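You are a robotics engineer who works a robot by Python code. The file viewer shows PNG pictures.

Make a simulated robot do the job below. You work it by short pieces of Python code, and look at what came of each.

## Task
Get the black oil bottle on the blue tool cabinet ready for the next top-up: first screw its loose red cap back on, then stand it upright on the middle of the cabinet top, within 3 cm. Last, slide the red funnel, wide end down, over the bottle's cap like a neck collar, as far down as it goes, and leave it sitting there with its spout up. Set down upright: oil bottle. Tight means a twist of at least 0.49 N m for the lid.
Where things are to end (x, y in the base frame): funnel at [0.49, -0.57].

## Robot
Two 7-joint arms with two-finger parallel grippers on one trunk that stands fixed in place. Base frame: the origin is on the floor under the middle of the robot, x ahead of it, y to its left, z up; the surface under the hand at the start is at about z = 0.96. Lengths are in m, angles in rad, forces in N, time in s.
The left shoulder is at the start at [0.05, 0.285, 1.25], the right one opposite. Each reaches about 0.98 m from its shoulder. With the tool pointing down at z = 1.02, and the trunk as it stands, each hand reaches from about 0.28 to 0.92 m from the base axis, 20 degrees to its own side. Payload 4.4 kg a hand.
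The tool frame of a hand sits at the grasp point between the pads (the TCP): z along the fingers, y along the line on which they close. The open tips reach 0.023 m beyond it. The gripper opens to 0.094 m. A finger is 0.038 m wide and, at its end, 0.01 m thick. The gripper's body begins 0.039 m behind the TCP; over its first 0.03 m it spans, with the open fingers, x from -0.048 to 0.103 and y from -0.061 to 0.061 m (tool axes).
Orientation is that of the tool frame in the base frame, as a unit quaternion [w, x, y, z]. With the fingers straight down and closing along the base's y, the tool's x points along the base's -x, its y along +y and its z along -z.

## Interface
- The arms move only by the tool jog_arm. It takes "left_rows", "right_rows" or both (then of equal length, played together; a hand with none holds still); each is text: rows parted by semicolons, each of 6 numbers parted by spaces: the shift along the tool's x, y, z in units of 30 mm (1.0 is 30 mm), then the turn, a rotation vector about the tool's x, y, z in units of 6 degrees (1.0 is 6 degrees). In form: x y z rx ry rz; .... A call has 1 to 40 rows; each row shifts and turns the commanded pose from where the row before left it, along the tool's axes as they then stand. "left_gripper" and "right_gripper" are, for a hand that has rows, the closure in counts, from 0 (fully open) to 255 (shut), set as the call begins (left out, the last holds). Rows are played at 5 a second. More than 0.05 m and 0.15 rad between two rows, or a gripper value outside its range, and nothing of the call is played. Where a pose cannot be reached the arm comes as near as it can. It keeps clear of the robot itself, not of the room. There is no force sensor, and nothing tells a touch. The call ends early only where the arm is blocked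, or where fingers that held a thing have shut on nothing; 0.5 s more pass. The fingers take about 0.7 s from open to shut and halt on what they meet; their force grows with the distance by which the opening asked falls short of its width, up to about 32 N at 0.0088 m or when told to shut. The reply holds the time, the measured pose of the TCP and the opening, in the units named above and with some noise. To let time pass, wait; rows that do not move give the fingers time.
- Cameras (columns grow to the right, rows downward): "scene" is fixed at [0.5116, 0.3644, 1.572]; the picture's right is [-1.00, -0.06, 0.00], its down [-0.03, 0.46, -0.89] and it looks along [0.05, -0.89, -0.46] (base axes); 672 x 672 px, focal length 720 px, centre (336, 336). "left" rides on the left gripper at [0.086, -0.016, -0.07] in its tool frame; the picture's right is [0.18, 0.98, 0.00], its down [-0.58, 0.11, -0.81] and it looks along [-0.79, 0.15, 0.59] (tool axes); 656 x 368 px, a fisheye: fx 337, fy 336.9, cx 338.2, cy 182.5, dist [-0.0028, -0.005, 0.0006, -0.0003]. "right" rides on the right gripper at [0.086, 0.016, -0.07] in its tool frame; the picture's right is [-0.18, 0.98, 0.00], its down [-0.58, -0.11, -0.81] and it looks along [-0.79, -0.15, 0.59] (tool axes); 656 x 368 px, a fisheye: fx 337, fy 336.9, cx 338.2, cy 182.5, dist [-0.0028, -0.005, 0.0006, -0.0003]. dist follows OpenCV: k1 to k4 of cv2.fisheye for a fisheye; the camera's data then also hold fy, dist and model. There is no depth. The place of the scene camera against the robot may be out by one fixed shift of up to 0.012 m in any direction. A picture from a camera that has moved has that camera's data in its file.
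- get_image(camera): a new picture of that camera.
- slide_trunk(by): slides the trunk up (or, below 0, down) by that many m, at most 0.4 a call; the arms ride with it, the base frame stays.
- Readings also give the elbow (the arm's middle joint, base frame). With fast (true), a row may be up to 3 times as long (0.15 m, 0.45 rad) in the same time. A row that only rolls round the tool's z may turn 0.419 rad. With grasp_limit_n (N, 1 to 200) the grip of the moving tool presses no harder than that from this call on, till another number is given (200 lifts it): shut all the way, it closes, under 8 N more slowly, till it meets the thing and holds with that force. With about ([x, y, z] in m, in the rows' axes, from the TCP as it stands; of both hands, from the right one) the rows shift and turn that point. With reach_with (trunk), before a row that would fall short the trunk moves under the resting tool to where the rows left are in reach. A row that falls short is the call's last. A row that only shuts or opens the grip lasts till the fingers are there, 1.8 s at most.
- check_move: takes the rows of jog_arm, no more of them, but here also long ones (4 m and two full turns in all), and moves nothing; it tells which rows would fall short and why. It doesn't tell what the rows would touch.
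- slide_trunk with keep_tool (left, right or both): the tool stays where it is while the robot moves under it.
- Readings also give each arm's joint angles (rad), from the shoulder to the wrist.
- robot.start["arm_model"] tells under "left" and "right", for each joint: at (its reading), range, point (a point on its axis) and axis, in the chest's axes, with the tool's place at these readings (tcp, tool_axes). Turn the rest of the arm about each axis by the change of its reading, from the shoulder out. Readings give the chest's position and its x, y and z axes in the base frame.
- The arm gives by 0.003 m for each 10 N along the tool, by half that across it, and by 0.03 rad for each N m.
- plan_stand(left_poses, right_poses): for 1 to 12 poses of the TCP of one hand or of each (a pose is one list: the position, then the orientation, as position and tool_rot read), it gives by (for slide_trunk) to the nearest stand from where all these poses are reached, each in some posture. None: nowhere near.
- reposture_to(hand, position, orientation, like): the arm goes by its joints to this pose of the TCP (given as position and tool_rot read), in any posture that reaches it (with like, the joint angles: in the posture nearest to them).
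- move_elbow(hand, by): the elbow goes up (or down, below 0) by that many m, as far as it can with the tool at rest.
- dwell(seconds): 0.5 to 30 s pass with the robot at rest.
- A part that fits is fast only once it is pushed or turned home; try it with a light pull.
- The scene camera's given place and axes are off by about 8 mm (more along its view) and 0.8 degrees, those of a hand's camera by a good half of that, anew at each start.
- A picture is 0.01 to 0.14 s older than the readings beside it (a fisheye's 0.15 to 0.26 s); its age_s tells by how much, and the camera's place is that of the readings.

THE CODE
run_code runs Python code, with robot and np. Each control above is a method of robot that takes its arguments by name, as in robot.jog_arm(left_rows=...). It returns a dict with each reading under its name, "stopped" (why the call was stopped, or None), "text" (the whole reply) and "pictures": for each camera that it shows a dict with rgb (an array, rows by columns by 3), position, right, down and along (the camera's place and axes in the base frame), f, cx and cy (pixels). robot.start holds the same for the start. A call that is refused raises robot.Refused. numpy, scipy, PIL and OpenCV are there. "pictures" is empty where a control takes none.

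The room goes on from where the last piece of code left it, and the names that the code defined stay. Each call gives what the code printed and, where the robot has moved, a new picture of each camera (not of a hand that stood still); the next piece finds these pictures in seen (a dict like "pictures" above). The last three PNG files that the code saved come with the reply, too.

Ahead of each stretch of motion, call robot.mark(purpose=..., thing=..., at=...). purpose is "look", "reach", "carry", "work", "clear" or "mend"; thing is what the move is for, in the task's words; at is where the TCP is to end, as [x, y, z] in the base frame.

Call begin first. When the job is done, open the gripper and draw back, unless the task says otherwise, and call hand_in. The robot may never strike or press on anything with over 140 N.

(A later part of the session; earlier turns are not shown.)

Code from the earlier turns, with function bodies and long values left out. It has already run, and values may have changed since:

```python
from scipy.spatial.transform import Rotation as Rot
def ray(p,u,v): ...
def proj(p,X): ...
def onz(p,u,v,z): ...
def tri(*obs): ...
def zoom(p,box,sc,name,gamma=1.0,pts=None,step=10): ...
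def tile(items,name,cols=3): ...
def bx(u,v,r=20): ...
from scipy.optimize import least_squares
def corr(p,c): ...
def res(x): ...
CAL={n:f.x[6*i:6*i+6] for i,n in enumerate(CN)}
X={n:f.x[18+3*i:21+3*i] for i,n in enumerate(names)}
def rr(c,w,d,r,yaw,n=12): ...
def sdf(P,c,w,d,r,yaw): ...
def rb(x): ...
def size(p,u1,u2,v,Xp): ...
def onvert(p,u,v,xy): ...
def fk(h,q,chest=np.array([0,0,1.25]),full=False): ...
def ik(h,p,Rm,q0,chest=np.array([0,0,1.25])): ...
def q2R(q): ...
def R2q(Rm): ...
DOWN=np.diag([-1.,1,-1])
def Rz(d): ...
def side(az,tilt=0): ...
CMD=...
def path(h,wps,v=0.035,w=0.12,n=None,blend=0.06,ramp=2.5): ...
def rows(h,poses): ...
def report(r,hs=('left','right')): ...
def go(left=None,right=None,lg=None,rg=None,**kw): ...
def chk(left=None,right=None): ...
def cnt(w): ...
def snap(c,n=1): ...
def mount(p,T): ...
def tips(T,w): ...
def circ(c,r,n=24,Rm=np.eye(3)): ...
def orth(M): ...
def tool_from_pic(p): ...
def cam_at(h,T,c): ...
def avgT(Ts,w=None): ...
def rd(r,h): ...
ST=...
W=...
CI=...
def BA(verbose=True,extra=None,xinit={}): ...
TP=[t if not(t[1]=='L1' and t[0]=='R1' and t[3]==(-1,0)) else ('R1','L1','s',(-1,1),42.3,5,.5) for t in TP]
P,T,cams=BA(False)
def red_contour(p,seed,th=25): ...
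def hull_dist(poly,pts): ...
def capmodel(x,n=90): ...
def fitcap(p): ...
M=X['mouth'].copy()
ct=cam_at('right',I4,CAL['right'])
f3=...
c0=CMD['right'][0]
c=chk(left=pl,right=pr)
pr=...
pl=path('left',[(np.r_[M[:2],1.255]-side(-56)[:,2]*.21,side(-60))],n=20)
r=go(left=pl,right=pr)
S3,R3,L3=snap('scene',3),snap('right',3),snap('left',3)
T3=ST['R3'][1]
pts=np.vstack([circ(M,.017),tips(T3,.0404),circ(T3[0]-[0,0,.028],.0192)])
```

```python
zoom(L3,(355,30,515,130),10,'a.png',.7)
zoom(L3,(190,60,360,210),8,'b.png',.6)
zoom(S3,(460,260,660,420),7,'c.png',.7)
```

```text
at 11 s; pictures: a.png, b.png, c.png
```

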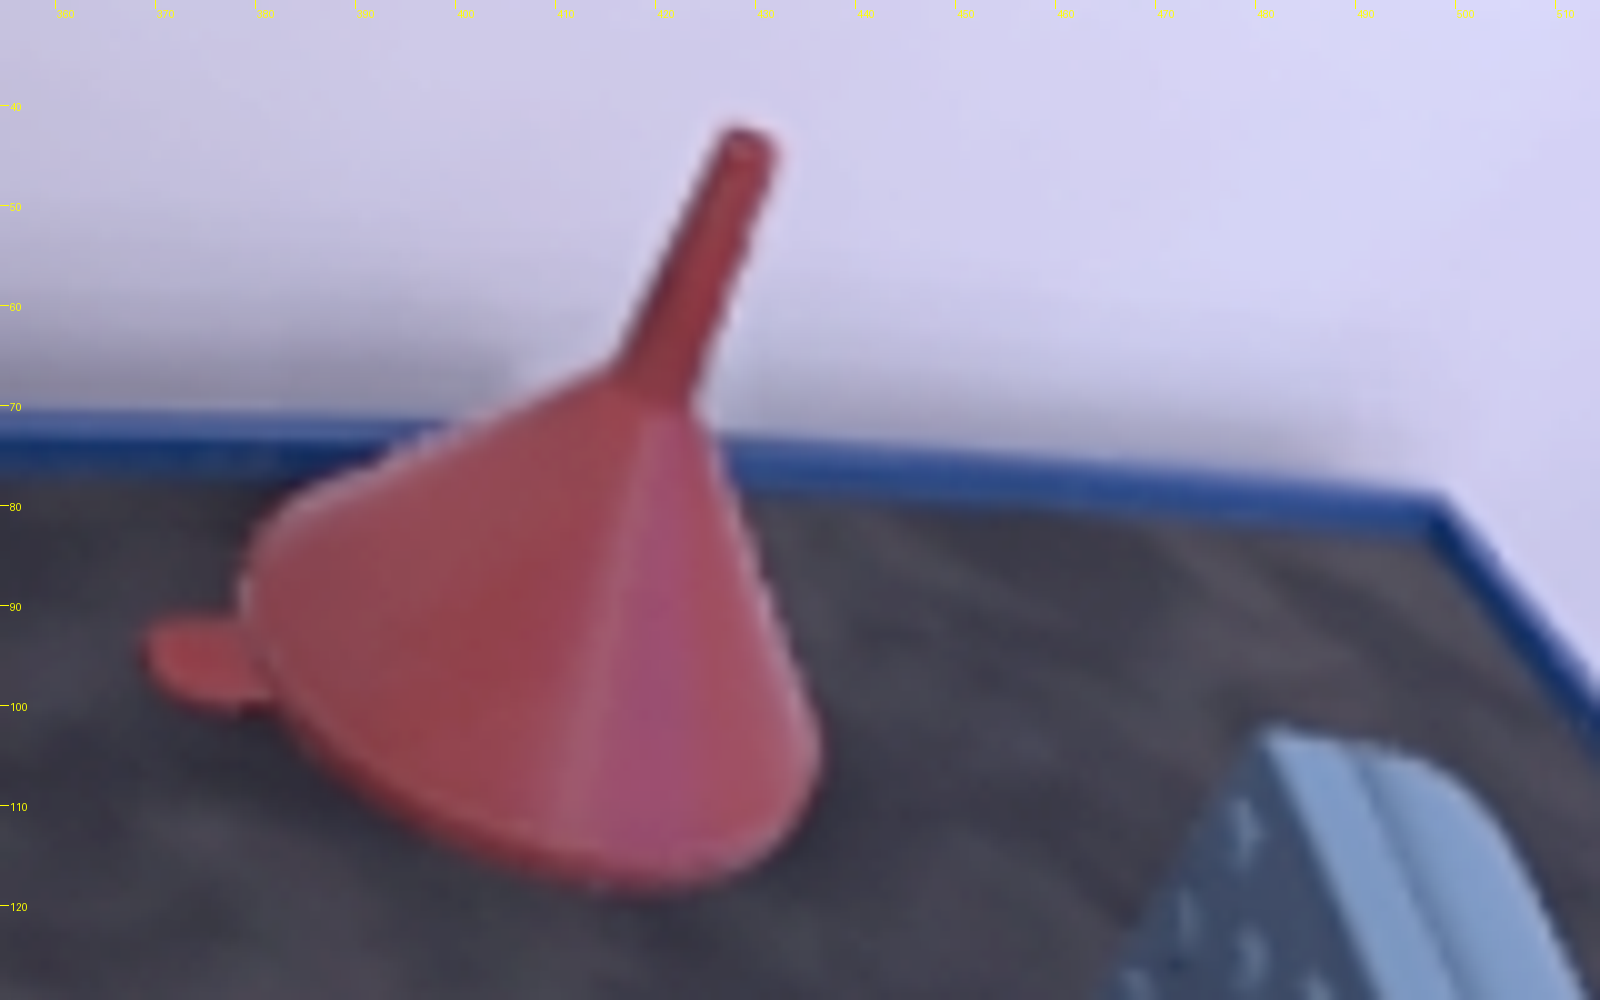

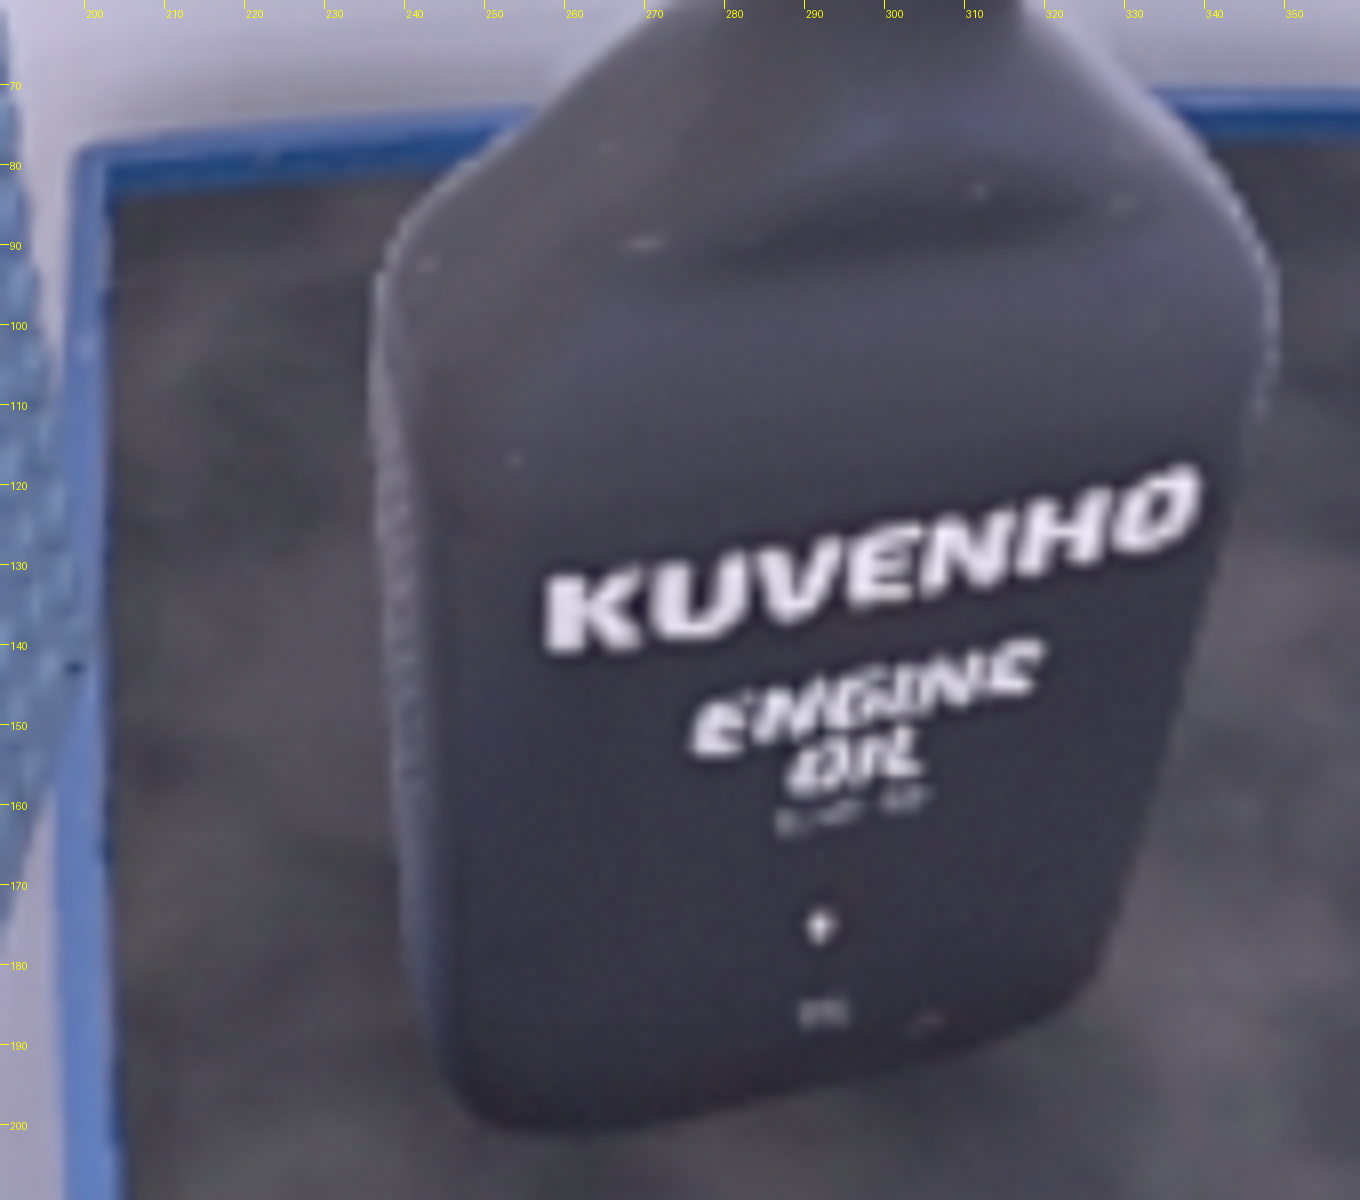

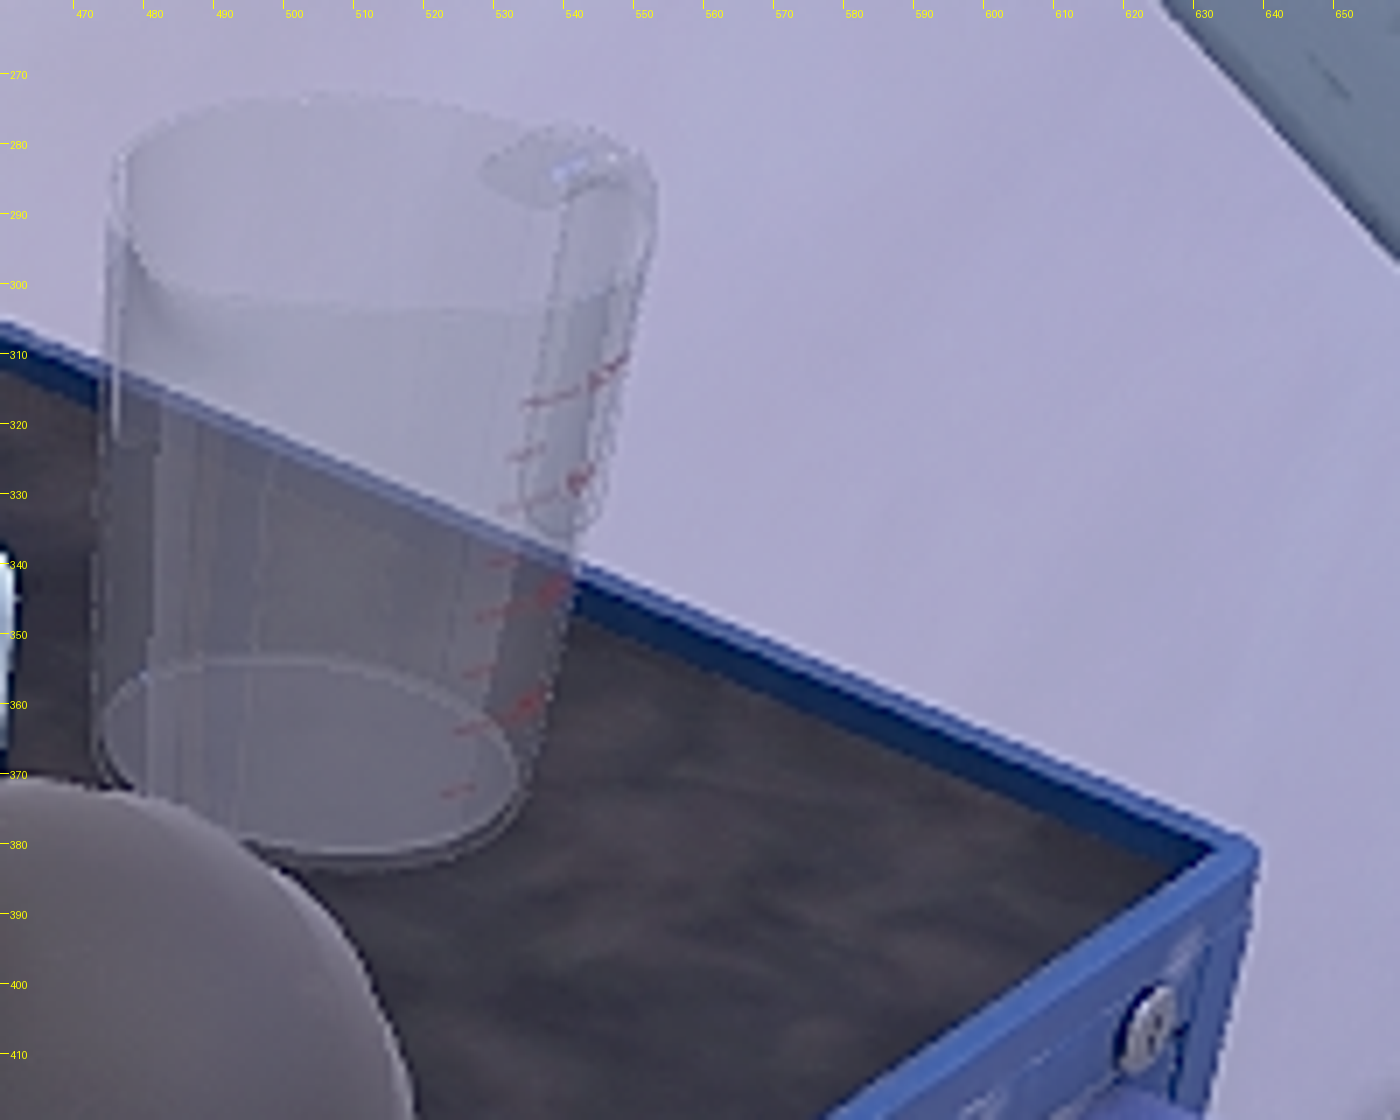

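```python
W['mouth'].append(('L3',300.6,45.7));W['ftip'].append(('L3',429,44));W['drop'].append(('L3',292,175.2));W['O'].append(('L3',334.3,123));W['scr'].append(('L3',305.3,187.2))
W['cA'].append(('L3',202.6,79.5));W['cC'].append(('L3',498.3,80.3))
W['K']=[('S',257.3,410.5),('L3',257.7,141.3)];W['cD']=[('S',633.5,380.8)]
X['cD']=X['cB']+X['cC']-X['cA'];X['K']=np.array([.65,-.35,1.08])
CI['neck']=([*M,.0167],[('S',251.3,324.5),('S',279,324),('S',265.2,318.2),('S',265.2,330.4),('L3',282.9,44),('L3',318.4,48),('L3',300,37.3),('L3',301,54.7),('R3',308.5,79),('R3',388,79),('R3',349,47.5),('R3',321,56.5),('R3',376,56),('R3',313,65.5),('R3',384,65.5)])
TP+=[('R3','L3','f',(1,-1,.0382),334.3,17.6,1.),('R3','L3','f',(1,1,.0382),317,35.3,1.)]
def ex(P,T,cams):
    t=T['R3'];u=proj(cams['S'],[t[0]+t[1]@[0,.03,.015]])[0]
    return [(P['XcD']-(P['XcB']+P['XcC']-P['XcA']))/.0003,(P['Oneck'][:3]-P['Xmouth'])/.0001,[(u-265.7)/.3]]
P,T,cams=BA(True,ex)
Sc=cams['S'];M=P['Xmouth'].copy()
print('mouth - tcp',M-T['R3'][0],'tcp-cmd',T['R3'][0]-CMD['right'][0],'mid',(X['cB']+X['cC'])/2)
print('yaw',np.degrees(np.arctan2(*(X['K']-X['O'])[1::-1])),'jug',onz(Sc,504,368,.963),'neck base',onvert(cams['L3'],299,58,M[:2]))
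```

```text
cost 23.86110321280099 n 129 big []
cscene [-0.004   0.0069  0.0136 -0.0101 -0.0017 -0.0043] [1.7 1.6 2.3 1.7 1.9 1.8]
cright [-0.0028 -0.0015  0.004  -0.0046  0.0047 -0.0041] [0.2 0.5 0.8 2.  1.9 1.2]
cleft [ 0.0015 -0.0015  0.0133 -0.0003  0.0017  0.0041] [0.2 0.4 0.8 1.7 1.5 1.1]
TR0 [-0.0002  0.0006  0.0002  0.0005 -0.0002  0.0009] [0.6 0.7 0.6 1.6 1.7 1.6]
TL0 [ 0.      0.0002  0.      0.0007  0.0005 -0.0002] [0.6 0.7 0.7 1.5 1.7 1.7]
TR1 [ 0.0002 -0.0006 -0.0002 -0.0003  0.0002  0.0011] [0.5 0.5 0.6 1.5 1.8 1.6]
TL1 [ 0.     -0.     -0.0001  0.      0.0001  0.0001] [0.6 0.6 0.6 1.6 1.7 1.6]
TR3 [ 0.0002 -0.0002 -0.0002 -0.0001 -0.0001  0.    ] [0.5 0.5 0.6 2.  2.  2. ]
TL3 [-0.0005 -0.0001  0.0003  0.001  -0.0002 -0.0016] [0.6 0.6 0.6 1.7 1.7 1.7]
Xmouth [ 0.6469 -0.4046  1.1706] [0.6 0.6 0.7]
Xftip [ 0.5791 -0.7039  1.0849] [1.  1.5 1.3]
Xdrop [ 0.6255 -0.3848  1.0123] [0.7 0.7 1. ]
XO [ 0.6021 -0.4197  1.0878] [0.7 0.8 1. ]
Xscr [ 0.6133 -0.4019  0.9773] [0.8 0.8 1.1]
Xtab [ 0.638  -0.6544  0.9624] [2.1 2.1 3.2]
XcA [ 0.8864 -0.487   0.9696] [1.2 1.3 1.1]
XcB [ 0.573  -0.1742  0.9696] [0.8 0.8 1.1]
XcC [ 0.4198 -0.9545  0.9696] [1.3 2.4 1.2]
XK [ 0.652  -0.3525  1.0816] [0.9 1.4 1.5]
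XcD [ 0.1065 -0.6417  0.9696] [1.6 2.1 1.2]
Ocap [ 0.5168 -0.3743  0.9824  0.018 ] [0.7 0.7 1.1 0.2]
Oneck [ 0.6468 -0.4046  1.1706  0.0167] [0.6 0.6 0.7 0.2]
s [ 0.0264  0.0215  0.0392 -0.048 ] [0.5 0.2 0.3 0.7]
f [0.0184 0.0005 0.0229] [0.2 0.3 0.4]
pp [0.] [1000.]
mouth - tcp [ 0.001   0.0019 -0.0494] tcp-cmd [-0.0002 -0.0008 -0.001 ] mid [ 0.4964 -0.5643  0.9696]
yaw 53.39938718009419 jug [ 0.3024 -0.6794  0.963 ] neck base [ 0.6468 -0.4046  1.1567]
at 11 s; pictures: none, as the robot has not moved
```

```python
cxy=CMD['right'][0][:2]+[.001,.0018]
robot.mark(purpose='carry',thing='red cap',at=[*map(float,cxy),1.187])
r=go(right=path('right',[([*cxy,1.208],None),([*cxy,1.187],None)],v=.009,blend=.04))
def look(box=(240,0,370,110)):
    global Sn,Rn,Ln
    Sn,Rn,Ln=snap('scene',2),snap('right',2),snap('left',2)
    tp=tool_from_pic(Rn);print('pic tcp err',((tp[0]-CMD['right'][0])*1000).round(1),np.degrees(Rot.from_matrix(tp[1]@CMD['right'][1].T).as_rotvec()).round(2))
look()
Tn=(CMD['right'][0]+[-.0002,-.0008,-.001],CMD['right'][1])
pts=np.vstack([tips(Tn,.0392),circ(Tn[0]-[0,0,.028],.0192)])
zoom(Ln,(260,0,350,90),12,'b.png',.7,proj(cams['L3'],pts))
zoom(Rn,(240,20,450,220),6,'a.png',.7,proj(ct,capmodel(f3.x,40)))
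```

```text
t 13.0 stopped None chest [-0.0011, 0.001, 1.1507]
left pos [0.5274, -0.229, 1.2548] err mm [-1.9  2.1 -0.2] rot err deg [-0.29 -0.02  0.2 ] w 0.0938 
  q [1.285, -0.045, -1.038, 1.751, -2.71, 0.806, 0.731] elbow [0.4548, 0.2507, 1.0426]
right pos [0.6465, -0.4043, 1.1953] err mm [-0.6 -0.5  8.3] rot err deg [-0.21 -0.25 -0.02] w 0.0382 
  q [-0.799, 2.365, 0.866, 1.442, -1.045, 1.541, -2.85] elbow [0.2825, -0.5679, 1.361]
pic tcp err [-1.4  0.8  7.2] [-0.3  -0.23  0.15]
at 13 s; pictures: scene, right, left, b.png, a.png
```

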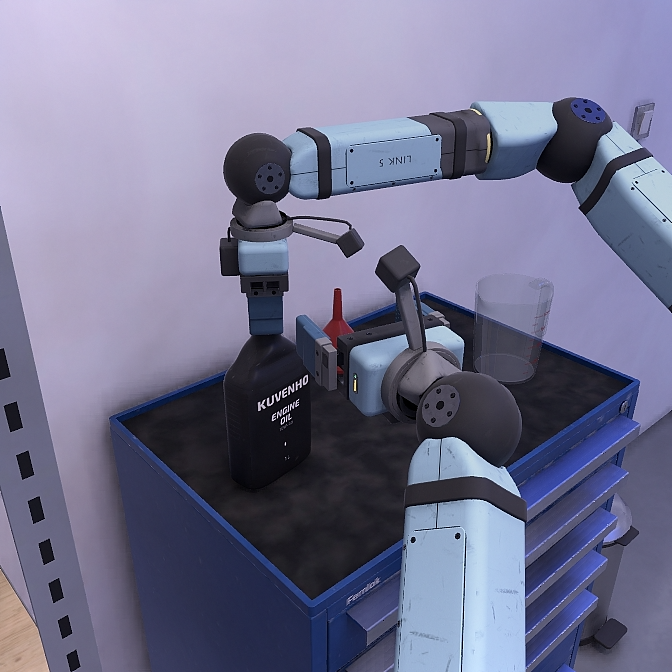

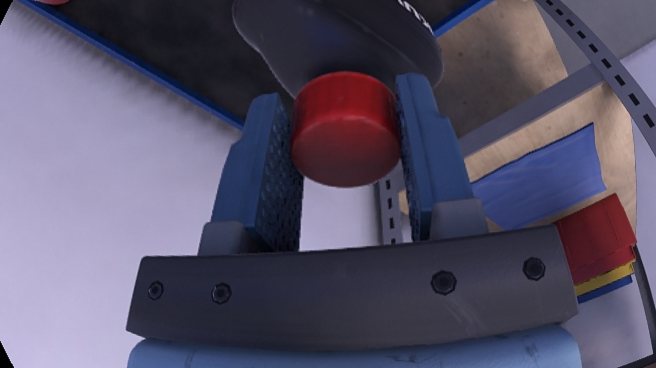

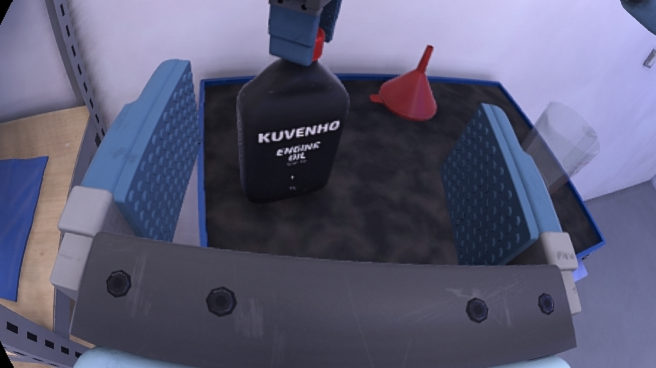

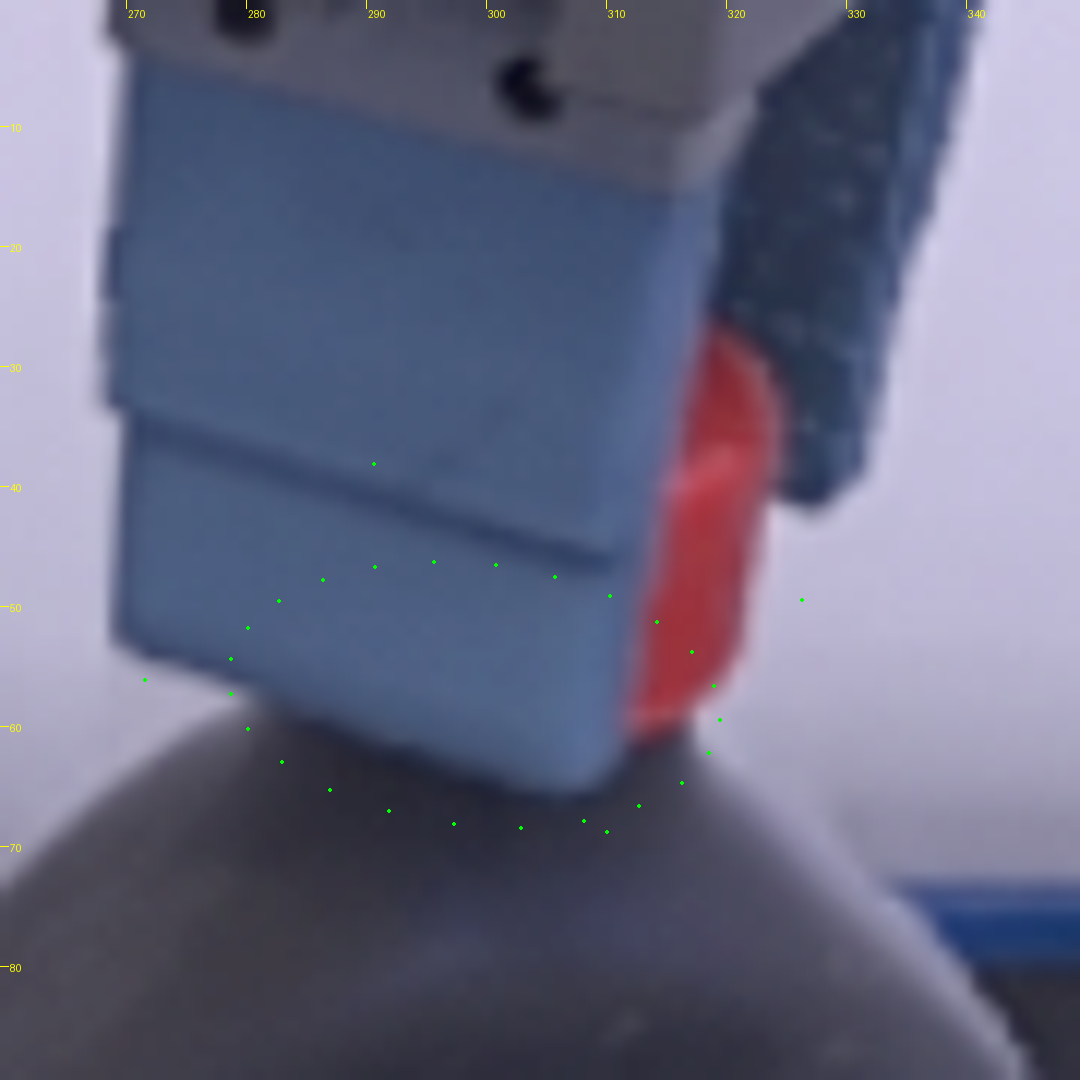

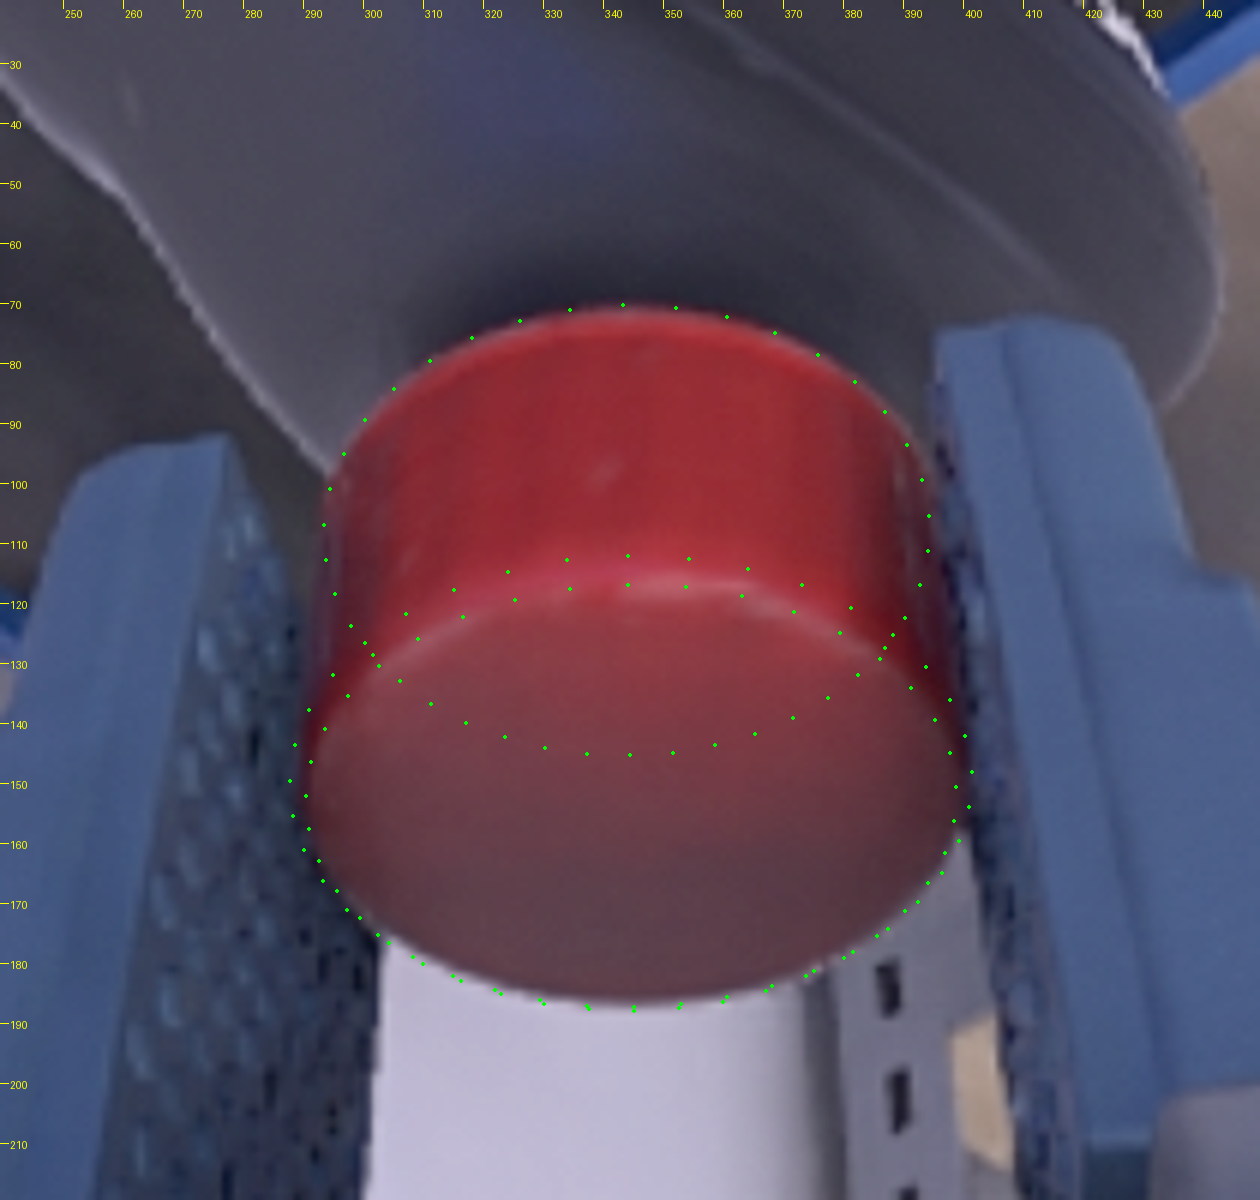

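```python
def roll(h,deg,rate=.3,dz=0.0,first=.12):
    """turn about the tool's z (positive = clockwise from above); dz (base) is spent in the first row"""
    p,Rm=CMD[h];A=np.radians(abs(deg));sg=np.sign(deg)
    if A<=2*first: st=[A/2,A/2]
    else:
        n=int(np.ceil((A-2*first)/rate));st=[first]+[(A-2*first)/n]*n+[first]
    return [(p+[0,0,dz],Rm@Rot.from_rotvec([0,0,sg*a]).as_matrix()) for a in np.cumsum(st)]
robot.mark(purpose='work',thing='red cap',at=[*map(float,cxy),1.19])
pp=roll('right',322,.28,dz=.0025);c=chk(right=pp)
assert 'every row' in c['text']
r=go(right=pp);print(r['text']);look()
zoom(Ln,(220,0,380,210),6,'b.png',.7)
zoom(Rn,(240,20,450,220),6,'a.png',.7,proj(ct,capmodel(f3.x,40)))
```

```text
every row is in reach
t 17.9 stopped None chest [-0.0012, -0.0009, 1.151]
left pos [0.5284, -0.2314, 1.2557] err mm [-0.9 -0.3  0.7] rot err deg [-0.22 -0.06  0.13] w 0.0938 
  q [1.285, -0.047, -1.038, 1.749, -2.709, 0.806, 0.731] elbow [0.4549, 0.2479, 1.0429]
right pos [0.647, -0.4044, 1.1938] err mm [-0.1 -0.6  4.3] rot err deg [-0.16 -0.2  -0.1 ] w 0.0382 
  q [-0.709, 2.433, 0.689, 1.45, -0.934, 1.452, 2.723] elbow [0.276, -0.5509, 1.3878]
time_s: 17.9
left_position: [0.5284, -0.2314, 1.2557]
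left_tool_rot: [0.354, 0.612, -0.352, 0.614]
left_gripper_width: 0.0938
left_joint angles: [1.285, -0.047, -1.038, 1.749, -2.709, 0.806, 0.731]
left_elbow: [0.4549, 0.2479, 1.0429]
right_position: [0.647, -0.4044, 1.1938]
right_tool_rot: [0.001, -0.406, 0.914, -0.002]
right_gripper_width: 0.0382
right_joint angles: [-0.709, 2.433, 0.689, 1.45, -0.934, 1.452, 2.723]
right_elbow: [0.276, -0.5509, 1.3878]
right joints allow a turn about the tool's z of: [0.349, -5.76]
trunk travel left (down, up): [-0.23, 0.334]
chest position: [-0.0012, -0.0009, 1.151]
chest axes: [[1.0, 0.0, 0.0007], [0.0, 1.0, -0.0002], [-0.0007, 0.0002, 1.0]]
pic tcp err [-0.9  2.4  3.7] [-0.16 -0.32 -0.14]
at 18 s; pictures: scene, right, left, b.png, a.png
```

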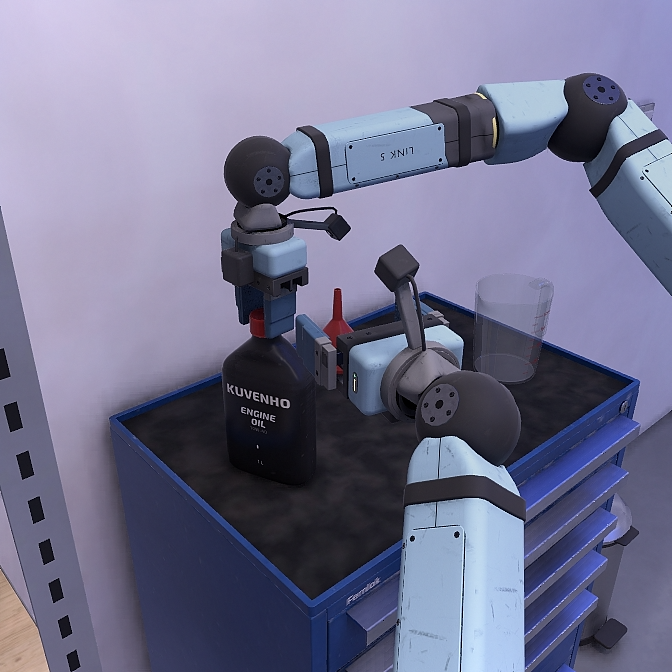

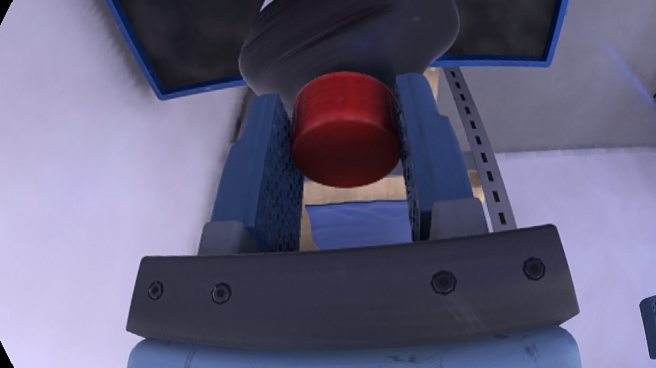

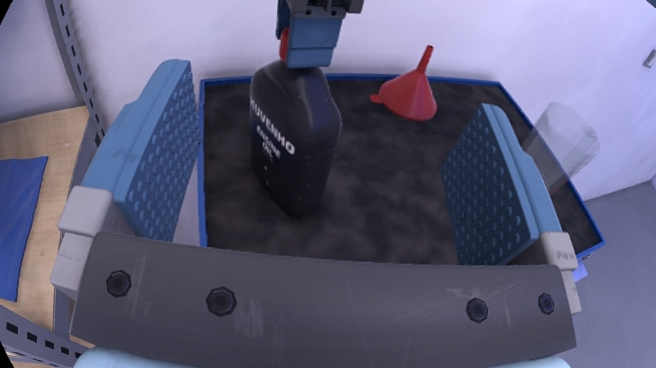

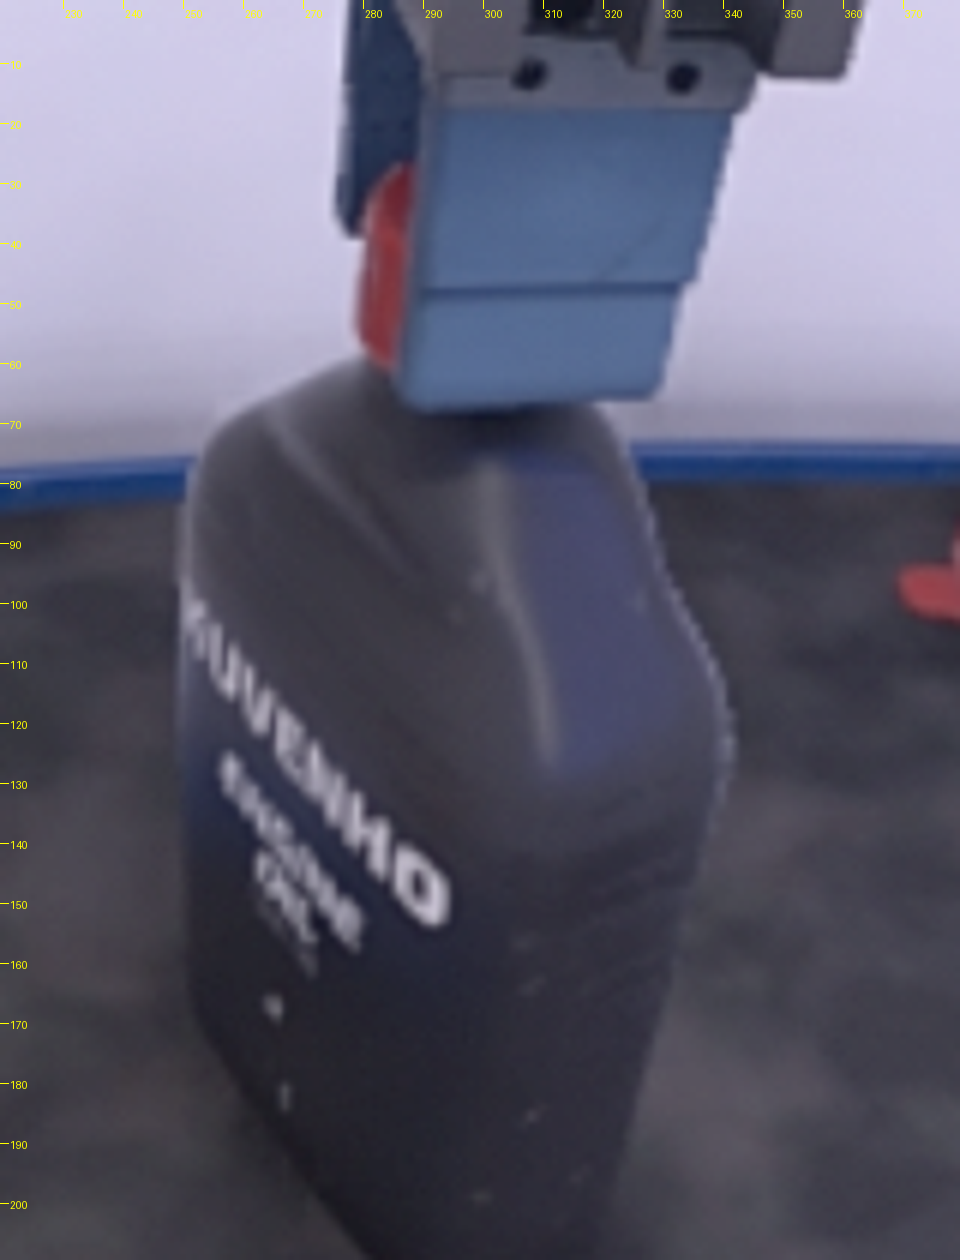

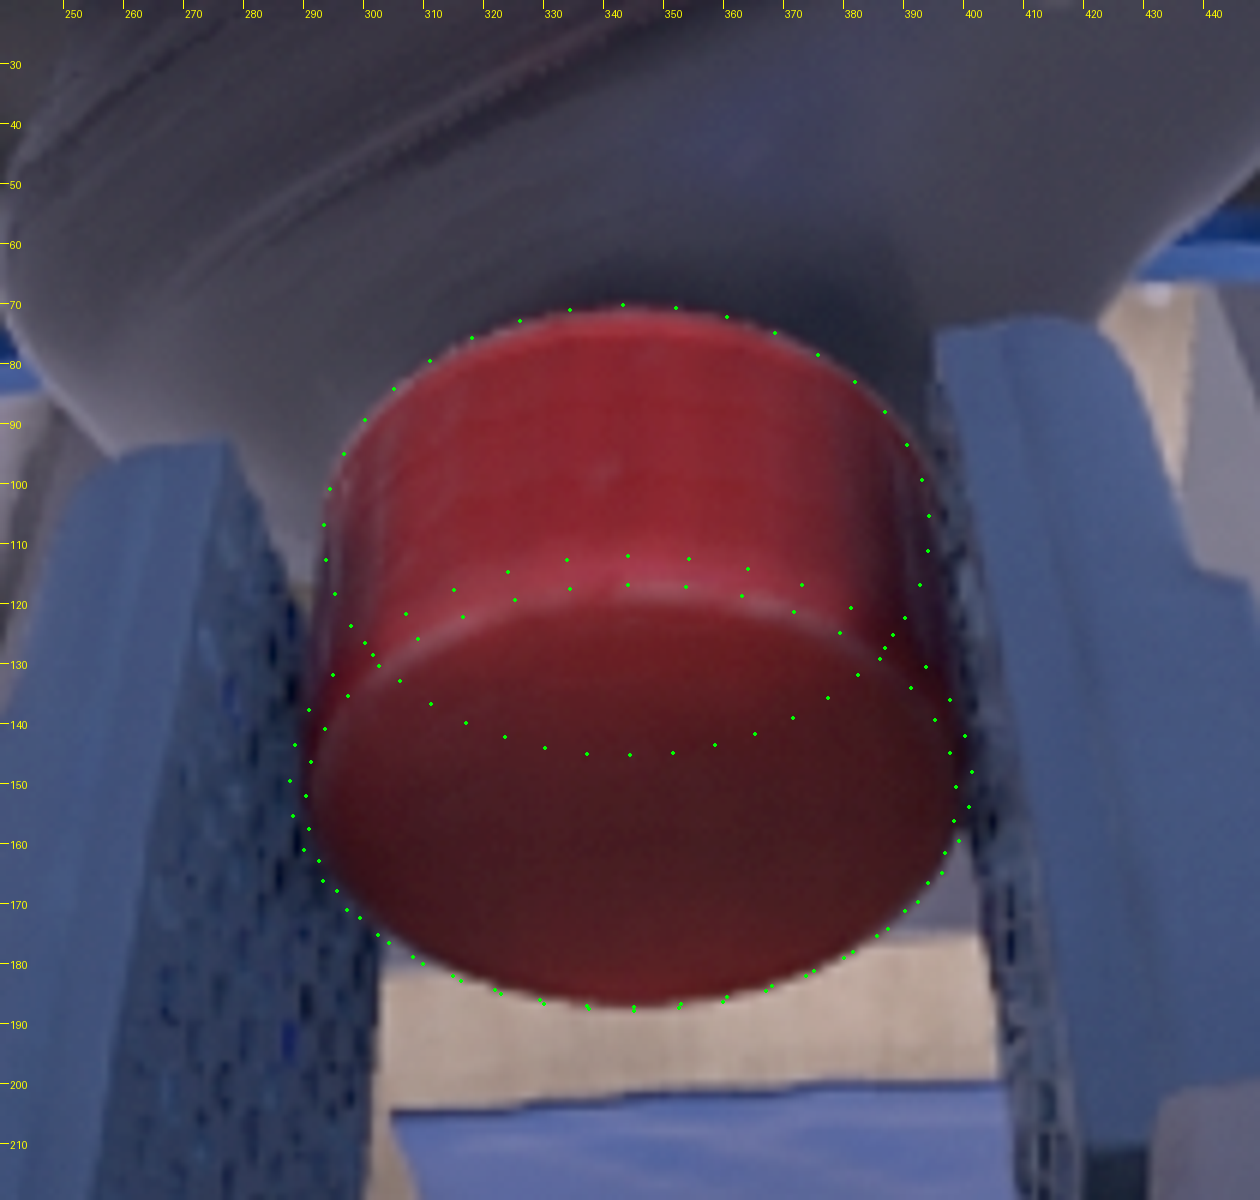

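```python
S5,R5,L5=Sn,Rn,Ln
def feat(n,yaw,c): return Rz(yaw-53.4)@(X[n]-np.r_[M[:2],0])+np.r_[c,0]
zoom(S5,(210,300,330,500),7,'a.png',.6)
def rs(x):
    cl=corr(cams['L3'],np.r_[0,0,0,x[3:6]])
    return np.r_[proj(cl,feat('drop',x[0],x[1:3]))-[265,167],proj(cl,feat('O',x[0],x[1:3]))-[290,147.3],proj(Sc,feat('drop',x[0],x[1:3]))-[257.5,446],proj(cl,X['ftip'])-[429.5,46.5],proj(cl,X['cA'])-[203.3,81.7]]
g=least_squares(rs,[-27,*M[:2],0,0,0]);print(g.x,g.fun.round(1))
def leftpath(az,c,z=1.07,n=None):
    a=side(az)[:,2]
    return path('left',[(np.r_[c,z+.02]-a*.135,side(az)),(np.r_[c,z]-a*.10,None),(np.r_[c,z]-a*.028,None)],v=.025,n=n)
for az in (g.x[0],-35,-42,-50):
    print(az);chk(left=leftpath(az,M[:2]))
```

```text
[-22.0872   0.646   -0.4027   0.0068   0.0001  -0.0029] [ 0.1  0.3  0.1  0.2 -0.4 -0.5  0.2 -0.1 -0.3 -0.3]
-22.08717925462624
left hand would fall short: row 3, 4, 5, 6, 7, 8, 9, 10, 11, 12 (row 3: joint 5 at its end (1 is at the shoulder); short by 0.017 m and 0.052 rad; no clear posture reaches the last pose from here; it does with the tool turned by [0.0, 0.0, -0.524] rad about the base axes; with reach_with the robot looks for a place from which the rows are in reach)
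-35
left hand would fall short: row 3, 4, 5, 6, 7, 8, 9, 10, 11 (row 3: joint 5 at its end (1 is at the shoulder); short by 0.011 m and 0.017 rad; the last pose is in reach with the trunk moved by -0.05 m; with reach_with the robot looks for a place from which the rows are in reach)
-42
left hand would fall short: row 4, 5, 6, 7, 8, 9, 10, 11 (row 4: joint 5 at its end (1 is at the shoulder); short by 0.022 m and 0.035 rad; another posture of the arm reaches the last pose; with reach_with the robot looks for a place from which the rows are in reach)
-50
left hand would fall short: row 4, 5, 6, 7, 8, 9, 10 (row 4: joint 5 at its end (1 is at the shoulder); short by 0.004 m and 0.0 rad; another posture of the arm reaches the last pose; with reach_with the robot looks for a place from which the rows are in reach)
at 18 s; pictures: scene, a.png
```

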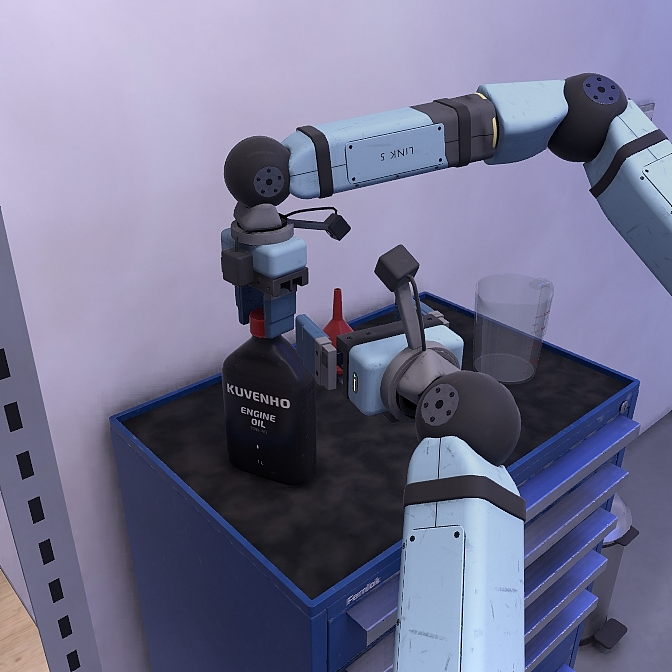

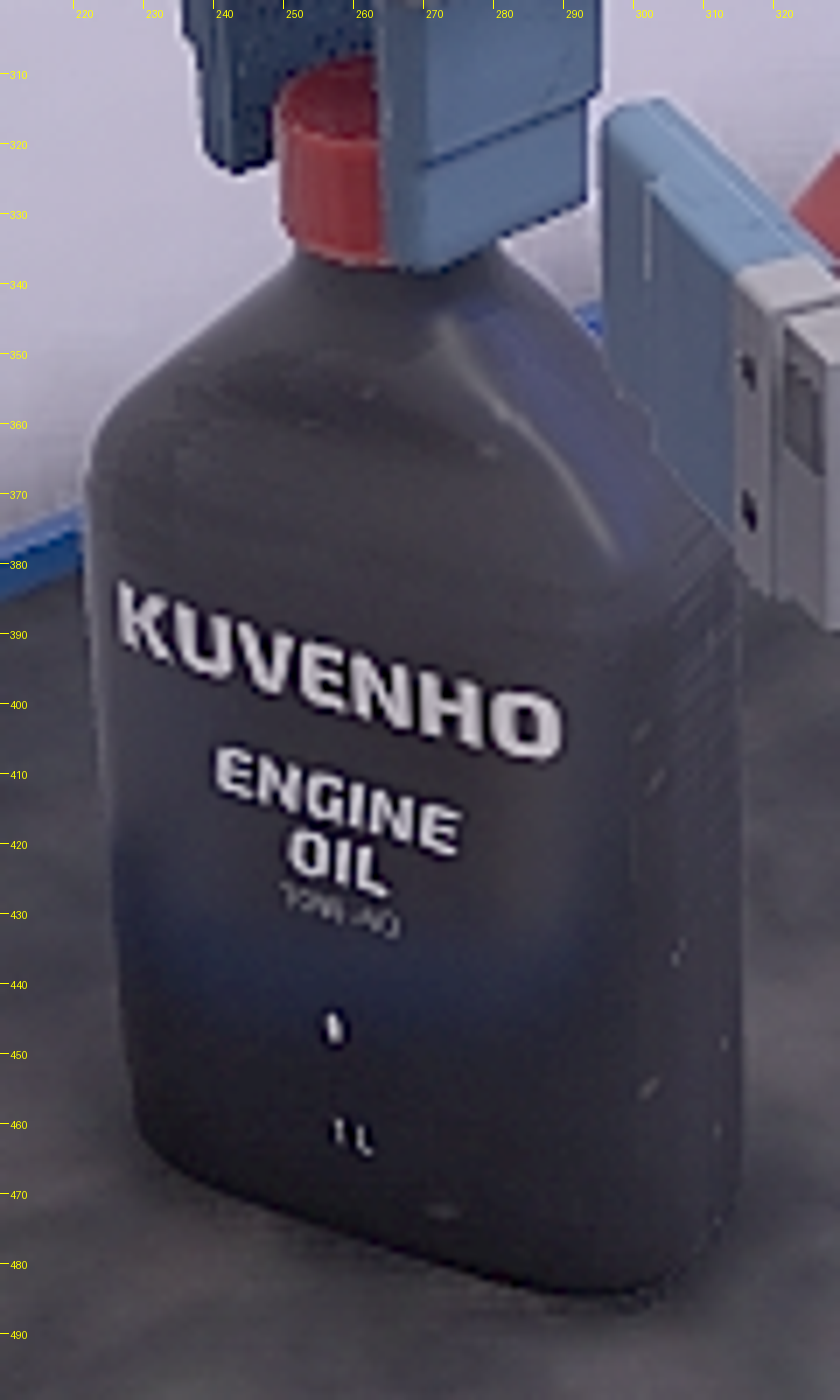

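```python
for az in (-54,-58,-62,-66,-70,-75):
    print(az);chk(left=leftpath(az,M[:2]))
for az in (-58,-62,-66):
    q=np.array(r['left_joint angles']);print(az)
    for a,b in leftpath(az,M[:2]):
        q,e=ik('left',a,b,q,np.array([0,0,1.15]));print(q.round(2),round(e,2),fk('left',q,np.array([0,0,1.15]),True)[2][3].round(3))
```

```text
-54
left hand would fall short: row 6, 7, 8, 9, 10, 11, 12, 14 (row 6: the arm would meet the robot's body; short by 0.02 m and 0.017 rad; another posture of the arm reaches the last pose; with reach_with the robot looks for a place from which the rows are in reach)
-58
left hand would fall short: row 12, 13, 14, 15 (row 12: the arm would meet the robot's body; short by 0.023 m and 0.0 rad; another posture of the arm reaches the last pose; with reach_with the robot looks for a place from which the rows are in reach)
-62
every row is in reach
-66
every row is in reach
-70
every row is in reach
-75
every row is in reach
-58
[ 1.28 -0.05 -1.04  1.74 -2.71  0.8   0.73] 0.0 [0.454 0.248 1.041]
[ 1.26 -0.05 -1.05  1.73 -2.73  0.78  0.73] 0.0 [0.452 0.246 1.032]
[ 1.23 -0.06 -1.07  1.71 -2.77  0.75  0.73] 0.0 [0.447 0.242 1.018]
[ 1.19 -0.07 -1.09  1.69 -2.81  0.72  0.73] 0.0 [0.442 0.238 1.005]
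[ 1.16 -0.08 -1.1   1.66 -2.85  0.69  0.73] 0.0 [0.436 0.234 0.992]
[ 1.07 -0.12 -1.06  1.63 -2.86  0.67  0.63] 0.0 [0.419 0.217 0.96 ]
[ 0.96 -0.18 -0.99  1.59 -2.86  0.66  0.47] 0.0 [0.393 0.194 0.924]
[ 0.88 -0.23 -0.94  1.55 -2.86  0.64  0.35] 0.0 [0.369 0.175 0.9  ]
[ 0.83 -0.27 -0.91  1.5  -2.86  0.6   0.26] 0.0 [0.353 0.159 0.887]
[ 0.83 -0.29 -0.91  1.43 -2.86  0.55  0.24] 0.0 [0.35  0.148 0.889]
[ 0.85 -0.33 -0.91  1.35 -2.86  0.51  0.24] 0.0 [0.352 0.135 0.899]
[ 0.88 -0.37 -0.91  1.25 -2.85  0.46  0.23] 0.0 [0.356 0.12  0.913]
[ 0.93 -0.4  -0.93  1.14 -2.84  0.41  0.26] 0.0 [0.363 0.106 0.933]
[ 1.   -0.4  -0.99  1.08 -2.86  0.36  0.37] 0.09 [0.376 0.106 0.954]
[ 1.03 -0.4  -1.01  1.05 -2.86  0.34  0.41] 0.19 [0.38  0.105 0.962]
-62
[ 1.28 -0.05 -1.04  1.74 -2.7   0.79  0.72] 0.0 [0.454 0.249 1.041]
[ 1.26 -0.05 -1.06  1.73 -2.72  0.77  0.72] 0.0 [0.452 0.248 1.033]
[ 1.23 -0.05 -1.07  1.71 -2.74  0.73  0.71] 0.0 [0.448 0.246 1.02 ]
[ 1.2  -0.06 -1.09  1.68 -2.77  0.69  0.71] 0.0 [0.444 0.244 1.009]
[ 1.18 -0.06 -1.11  1.65 -2.79  0.65  0.7 ] 0.0 [0.439 0.241 0.997]
[ 1.15 -0.07 -1.13  1.62 -2.81  0.6   0.69] 0.0 [0.435 0.238 0.987]
[ 1.12 -0.08 -1.14  1.58 -2.83  0.56  0.69] 0.0 [0.43  0.235 0.977]
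[ 1.1  -0.09 -1.15  1.54 -2.84  0.51  0.68] 0.0 [0.425 0.23  0.968]
[ 1.08 -0.1  -1.17  1.48 -2.86  0.46  0.67] 0.0 [0.421 0.223 0.963]
[ 1.07 -0.14 -1.17  1.41 -2.86  0.42  0.65] 0.0 [0.417 0.208 0.959]
[ 1.08 -0.19 -1.17  1.33 -2.86  0.38  0.64] 0.0 [0.415 0.189 0.964]
[ 1.1  -0.24 -1.18  1.23 -2.85  0.34  0.64] 0.0 [0.414 0.169 0.974]
[ 1.13 -0.29 -1.19  1.13 -2.84  0.29  0.63] 0.0 [0.413 0.147 0.988]
[ 1.15 -0.32 -1.2   1.06 -2.83  0.26  0.63] 0.0 [0.412 0.134 0.998]
[ 1.16 -0.33 -1.2   1.04 -2.82  0.25  0.63] 0.0 [0.411 0.129 1.001]
-66
[ 1.28 -0.04 -1.04  1.74 -2.7   0.79  0.72] 0.0 [0.455 0.249 1.041]
[ 1.27 -0.04 -1.06  1.73 -2.71  0.76  0.71] 0.0 [0.453 0.249 1.034]
[ 1.24 -0.04 -1.08  1.7  -2.72  0.71  0.7 ] 0.0 [0.449 0.249 1.023]
[ 1.22 -0.04 -1.1   1.67 -2.72  0.66  0.69] 0.0 [0.446 0.249 1.013]
[ 1.19 -0.04 -1.12  1.64 -2.73  0.6   0.67] 0.0 [0.443 0.248 1.004]
[ 1.18 -0.05 -1.14  1.6  -2.73  0.55  0.66] 0.0 [0.44  0.247 0.997]
[ 1.16 -0.05 -1.16  1.56 -2.72  0.49  0.64] 0.0 [0.437 0.246 0.99 ]
[ 1.15 -0.06 -1.19  1.51 -2.72  0.43  0.63] 0.0 [0.435 0.243 0.985]
[ 1.14 -0.07 -1.21  1.46 -2.71  0.37  0.62] 0.0 [0.433 0.237 0.984]
[ 1.14 -0.11 -1.23  1.39 -2.72  0.33  0.61] 0.0 [0.43  0.222 0.982]
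[ 1.15 -0.15 -1.24  1.3  -2.71  0.29  0.6 ] 0.0 [0.429 0.203 0.987]
[ 1.17 -0.2  -1.25  1.21 -2.7   0.25  0.6 ] 0.0 [0.428 0.181 0.998]
[ 1.21 -0.26 -1.27  1.1  -2.68  0.2   0.6 ] 0.0 [0.427 0.159 1.013]
[ 1.23 -0.29 -1.29  1.04 -2.66  0.17  0.6 ] 0.0 [0.425 0.145 1.023]
[ 1.24 -0.31 -1.3   1.01 -2.65  0.16  0.6 ] 0.0 [0.425 0.14  1.026]
at 18 s; pictures: scene
```

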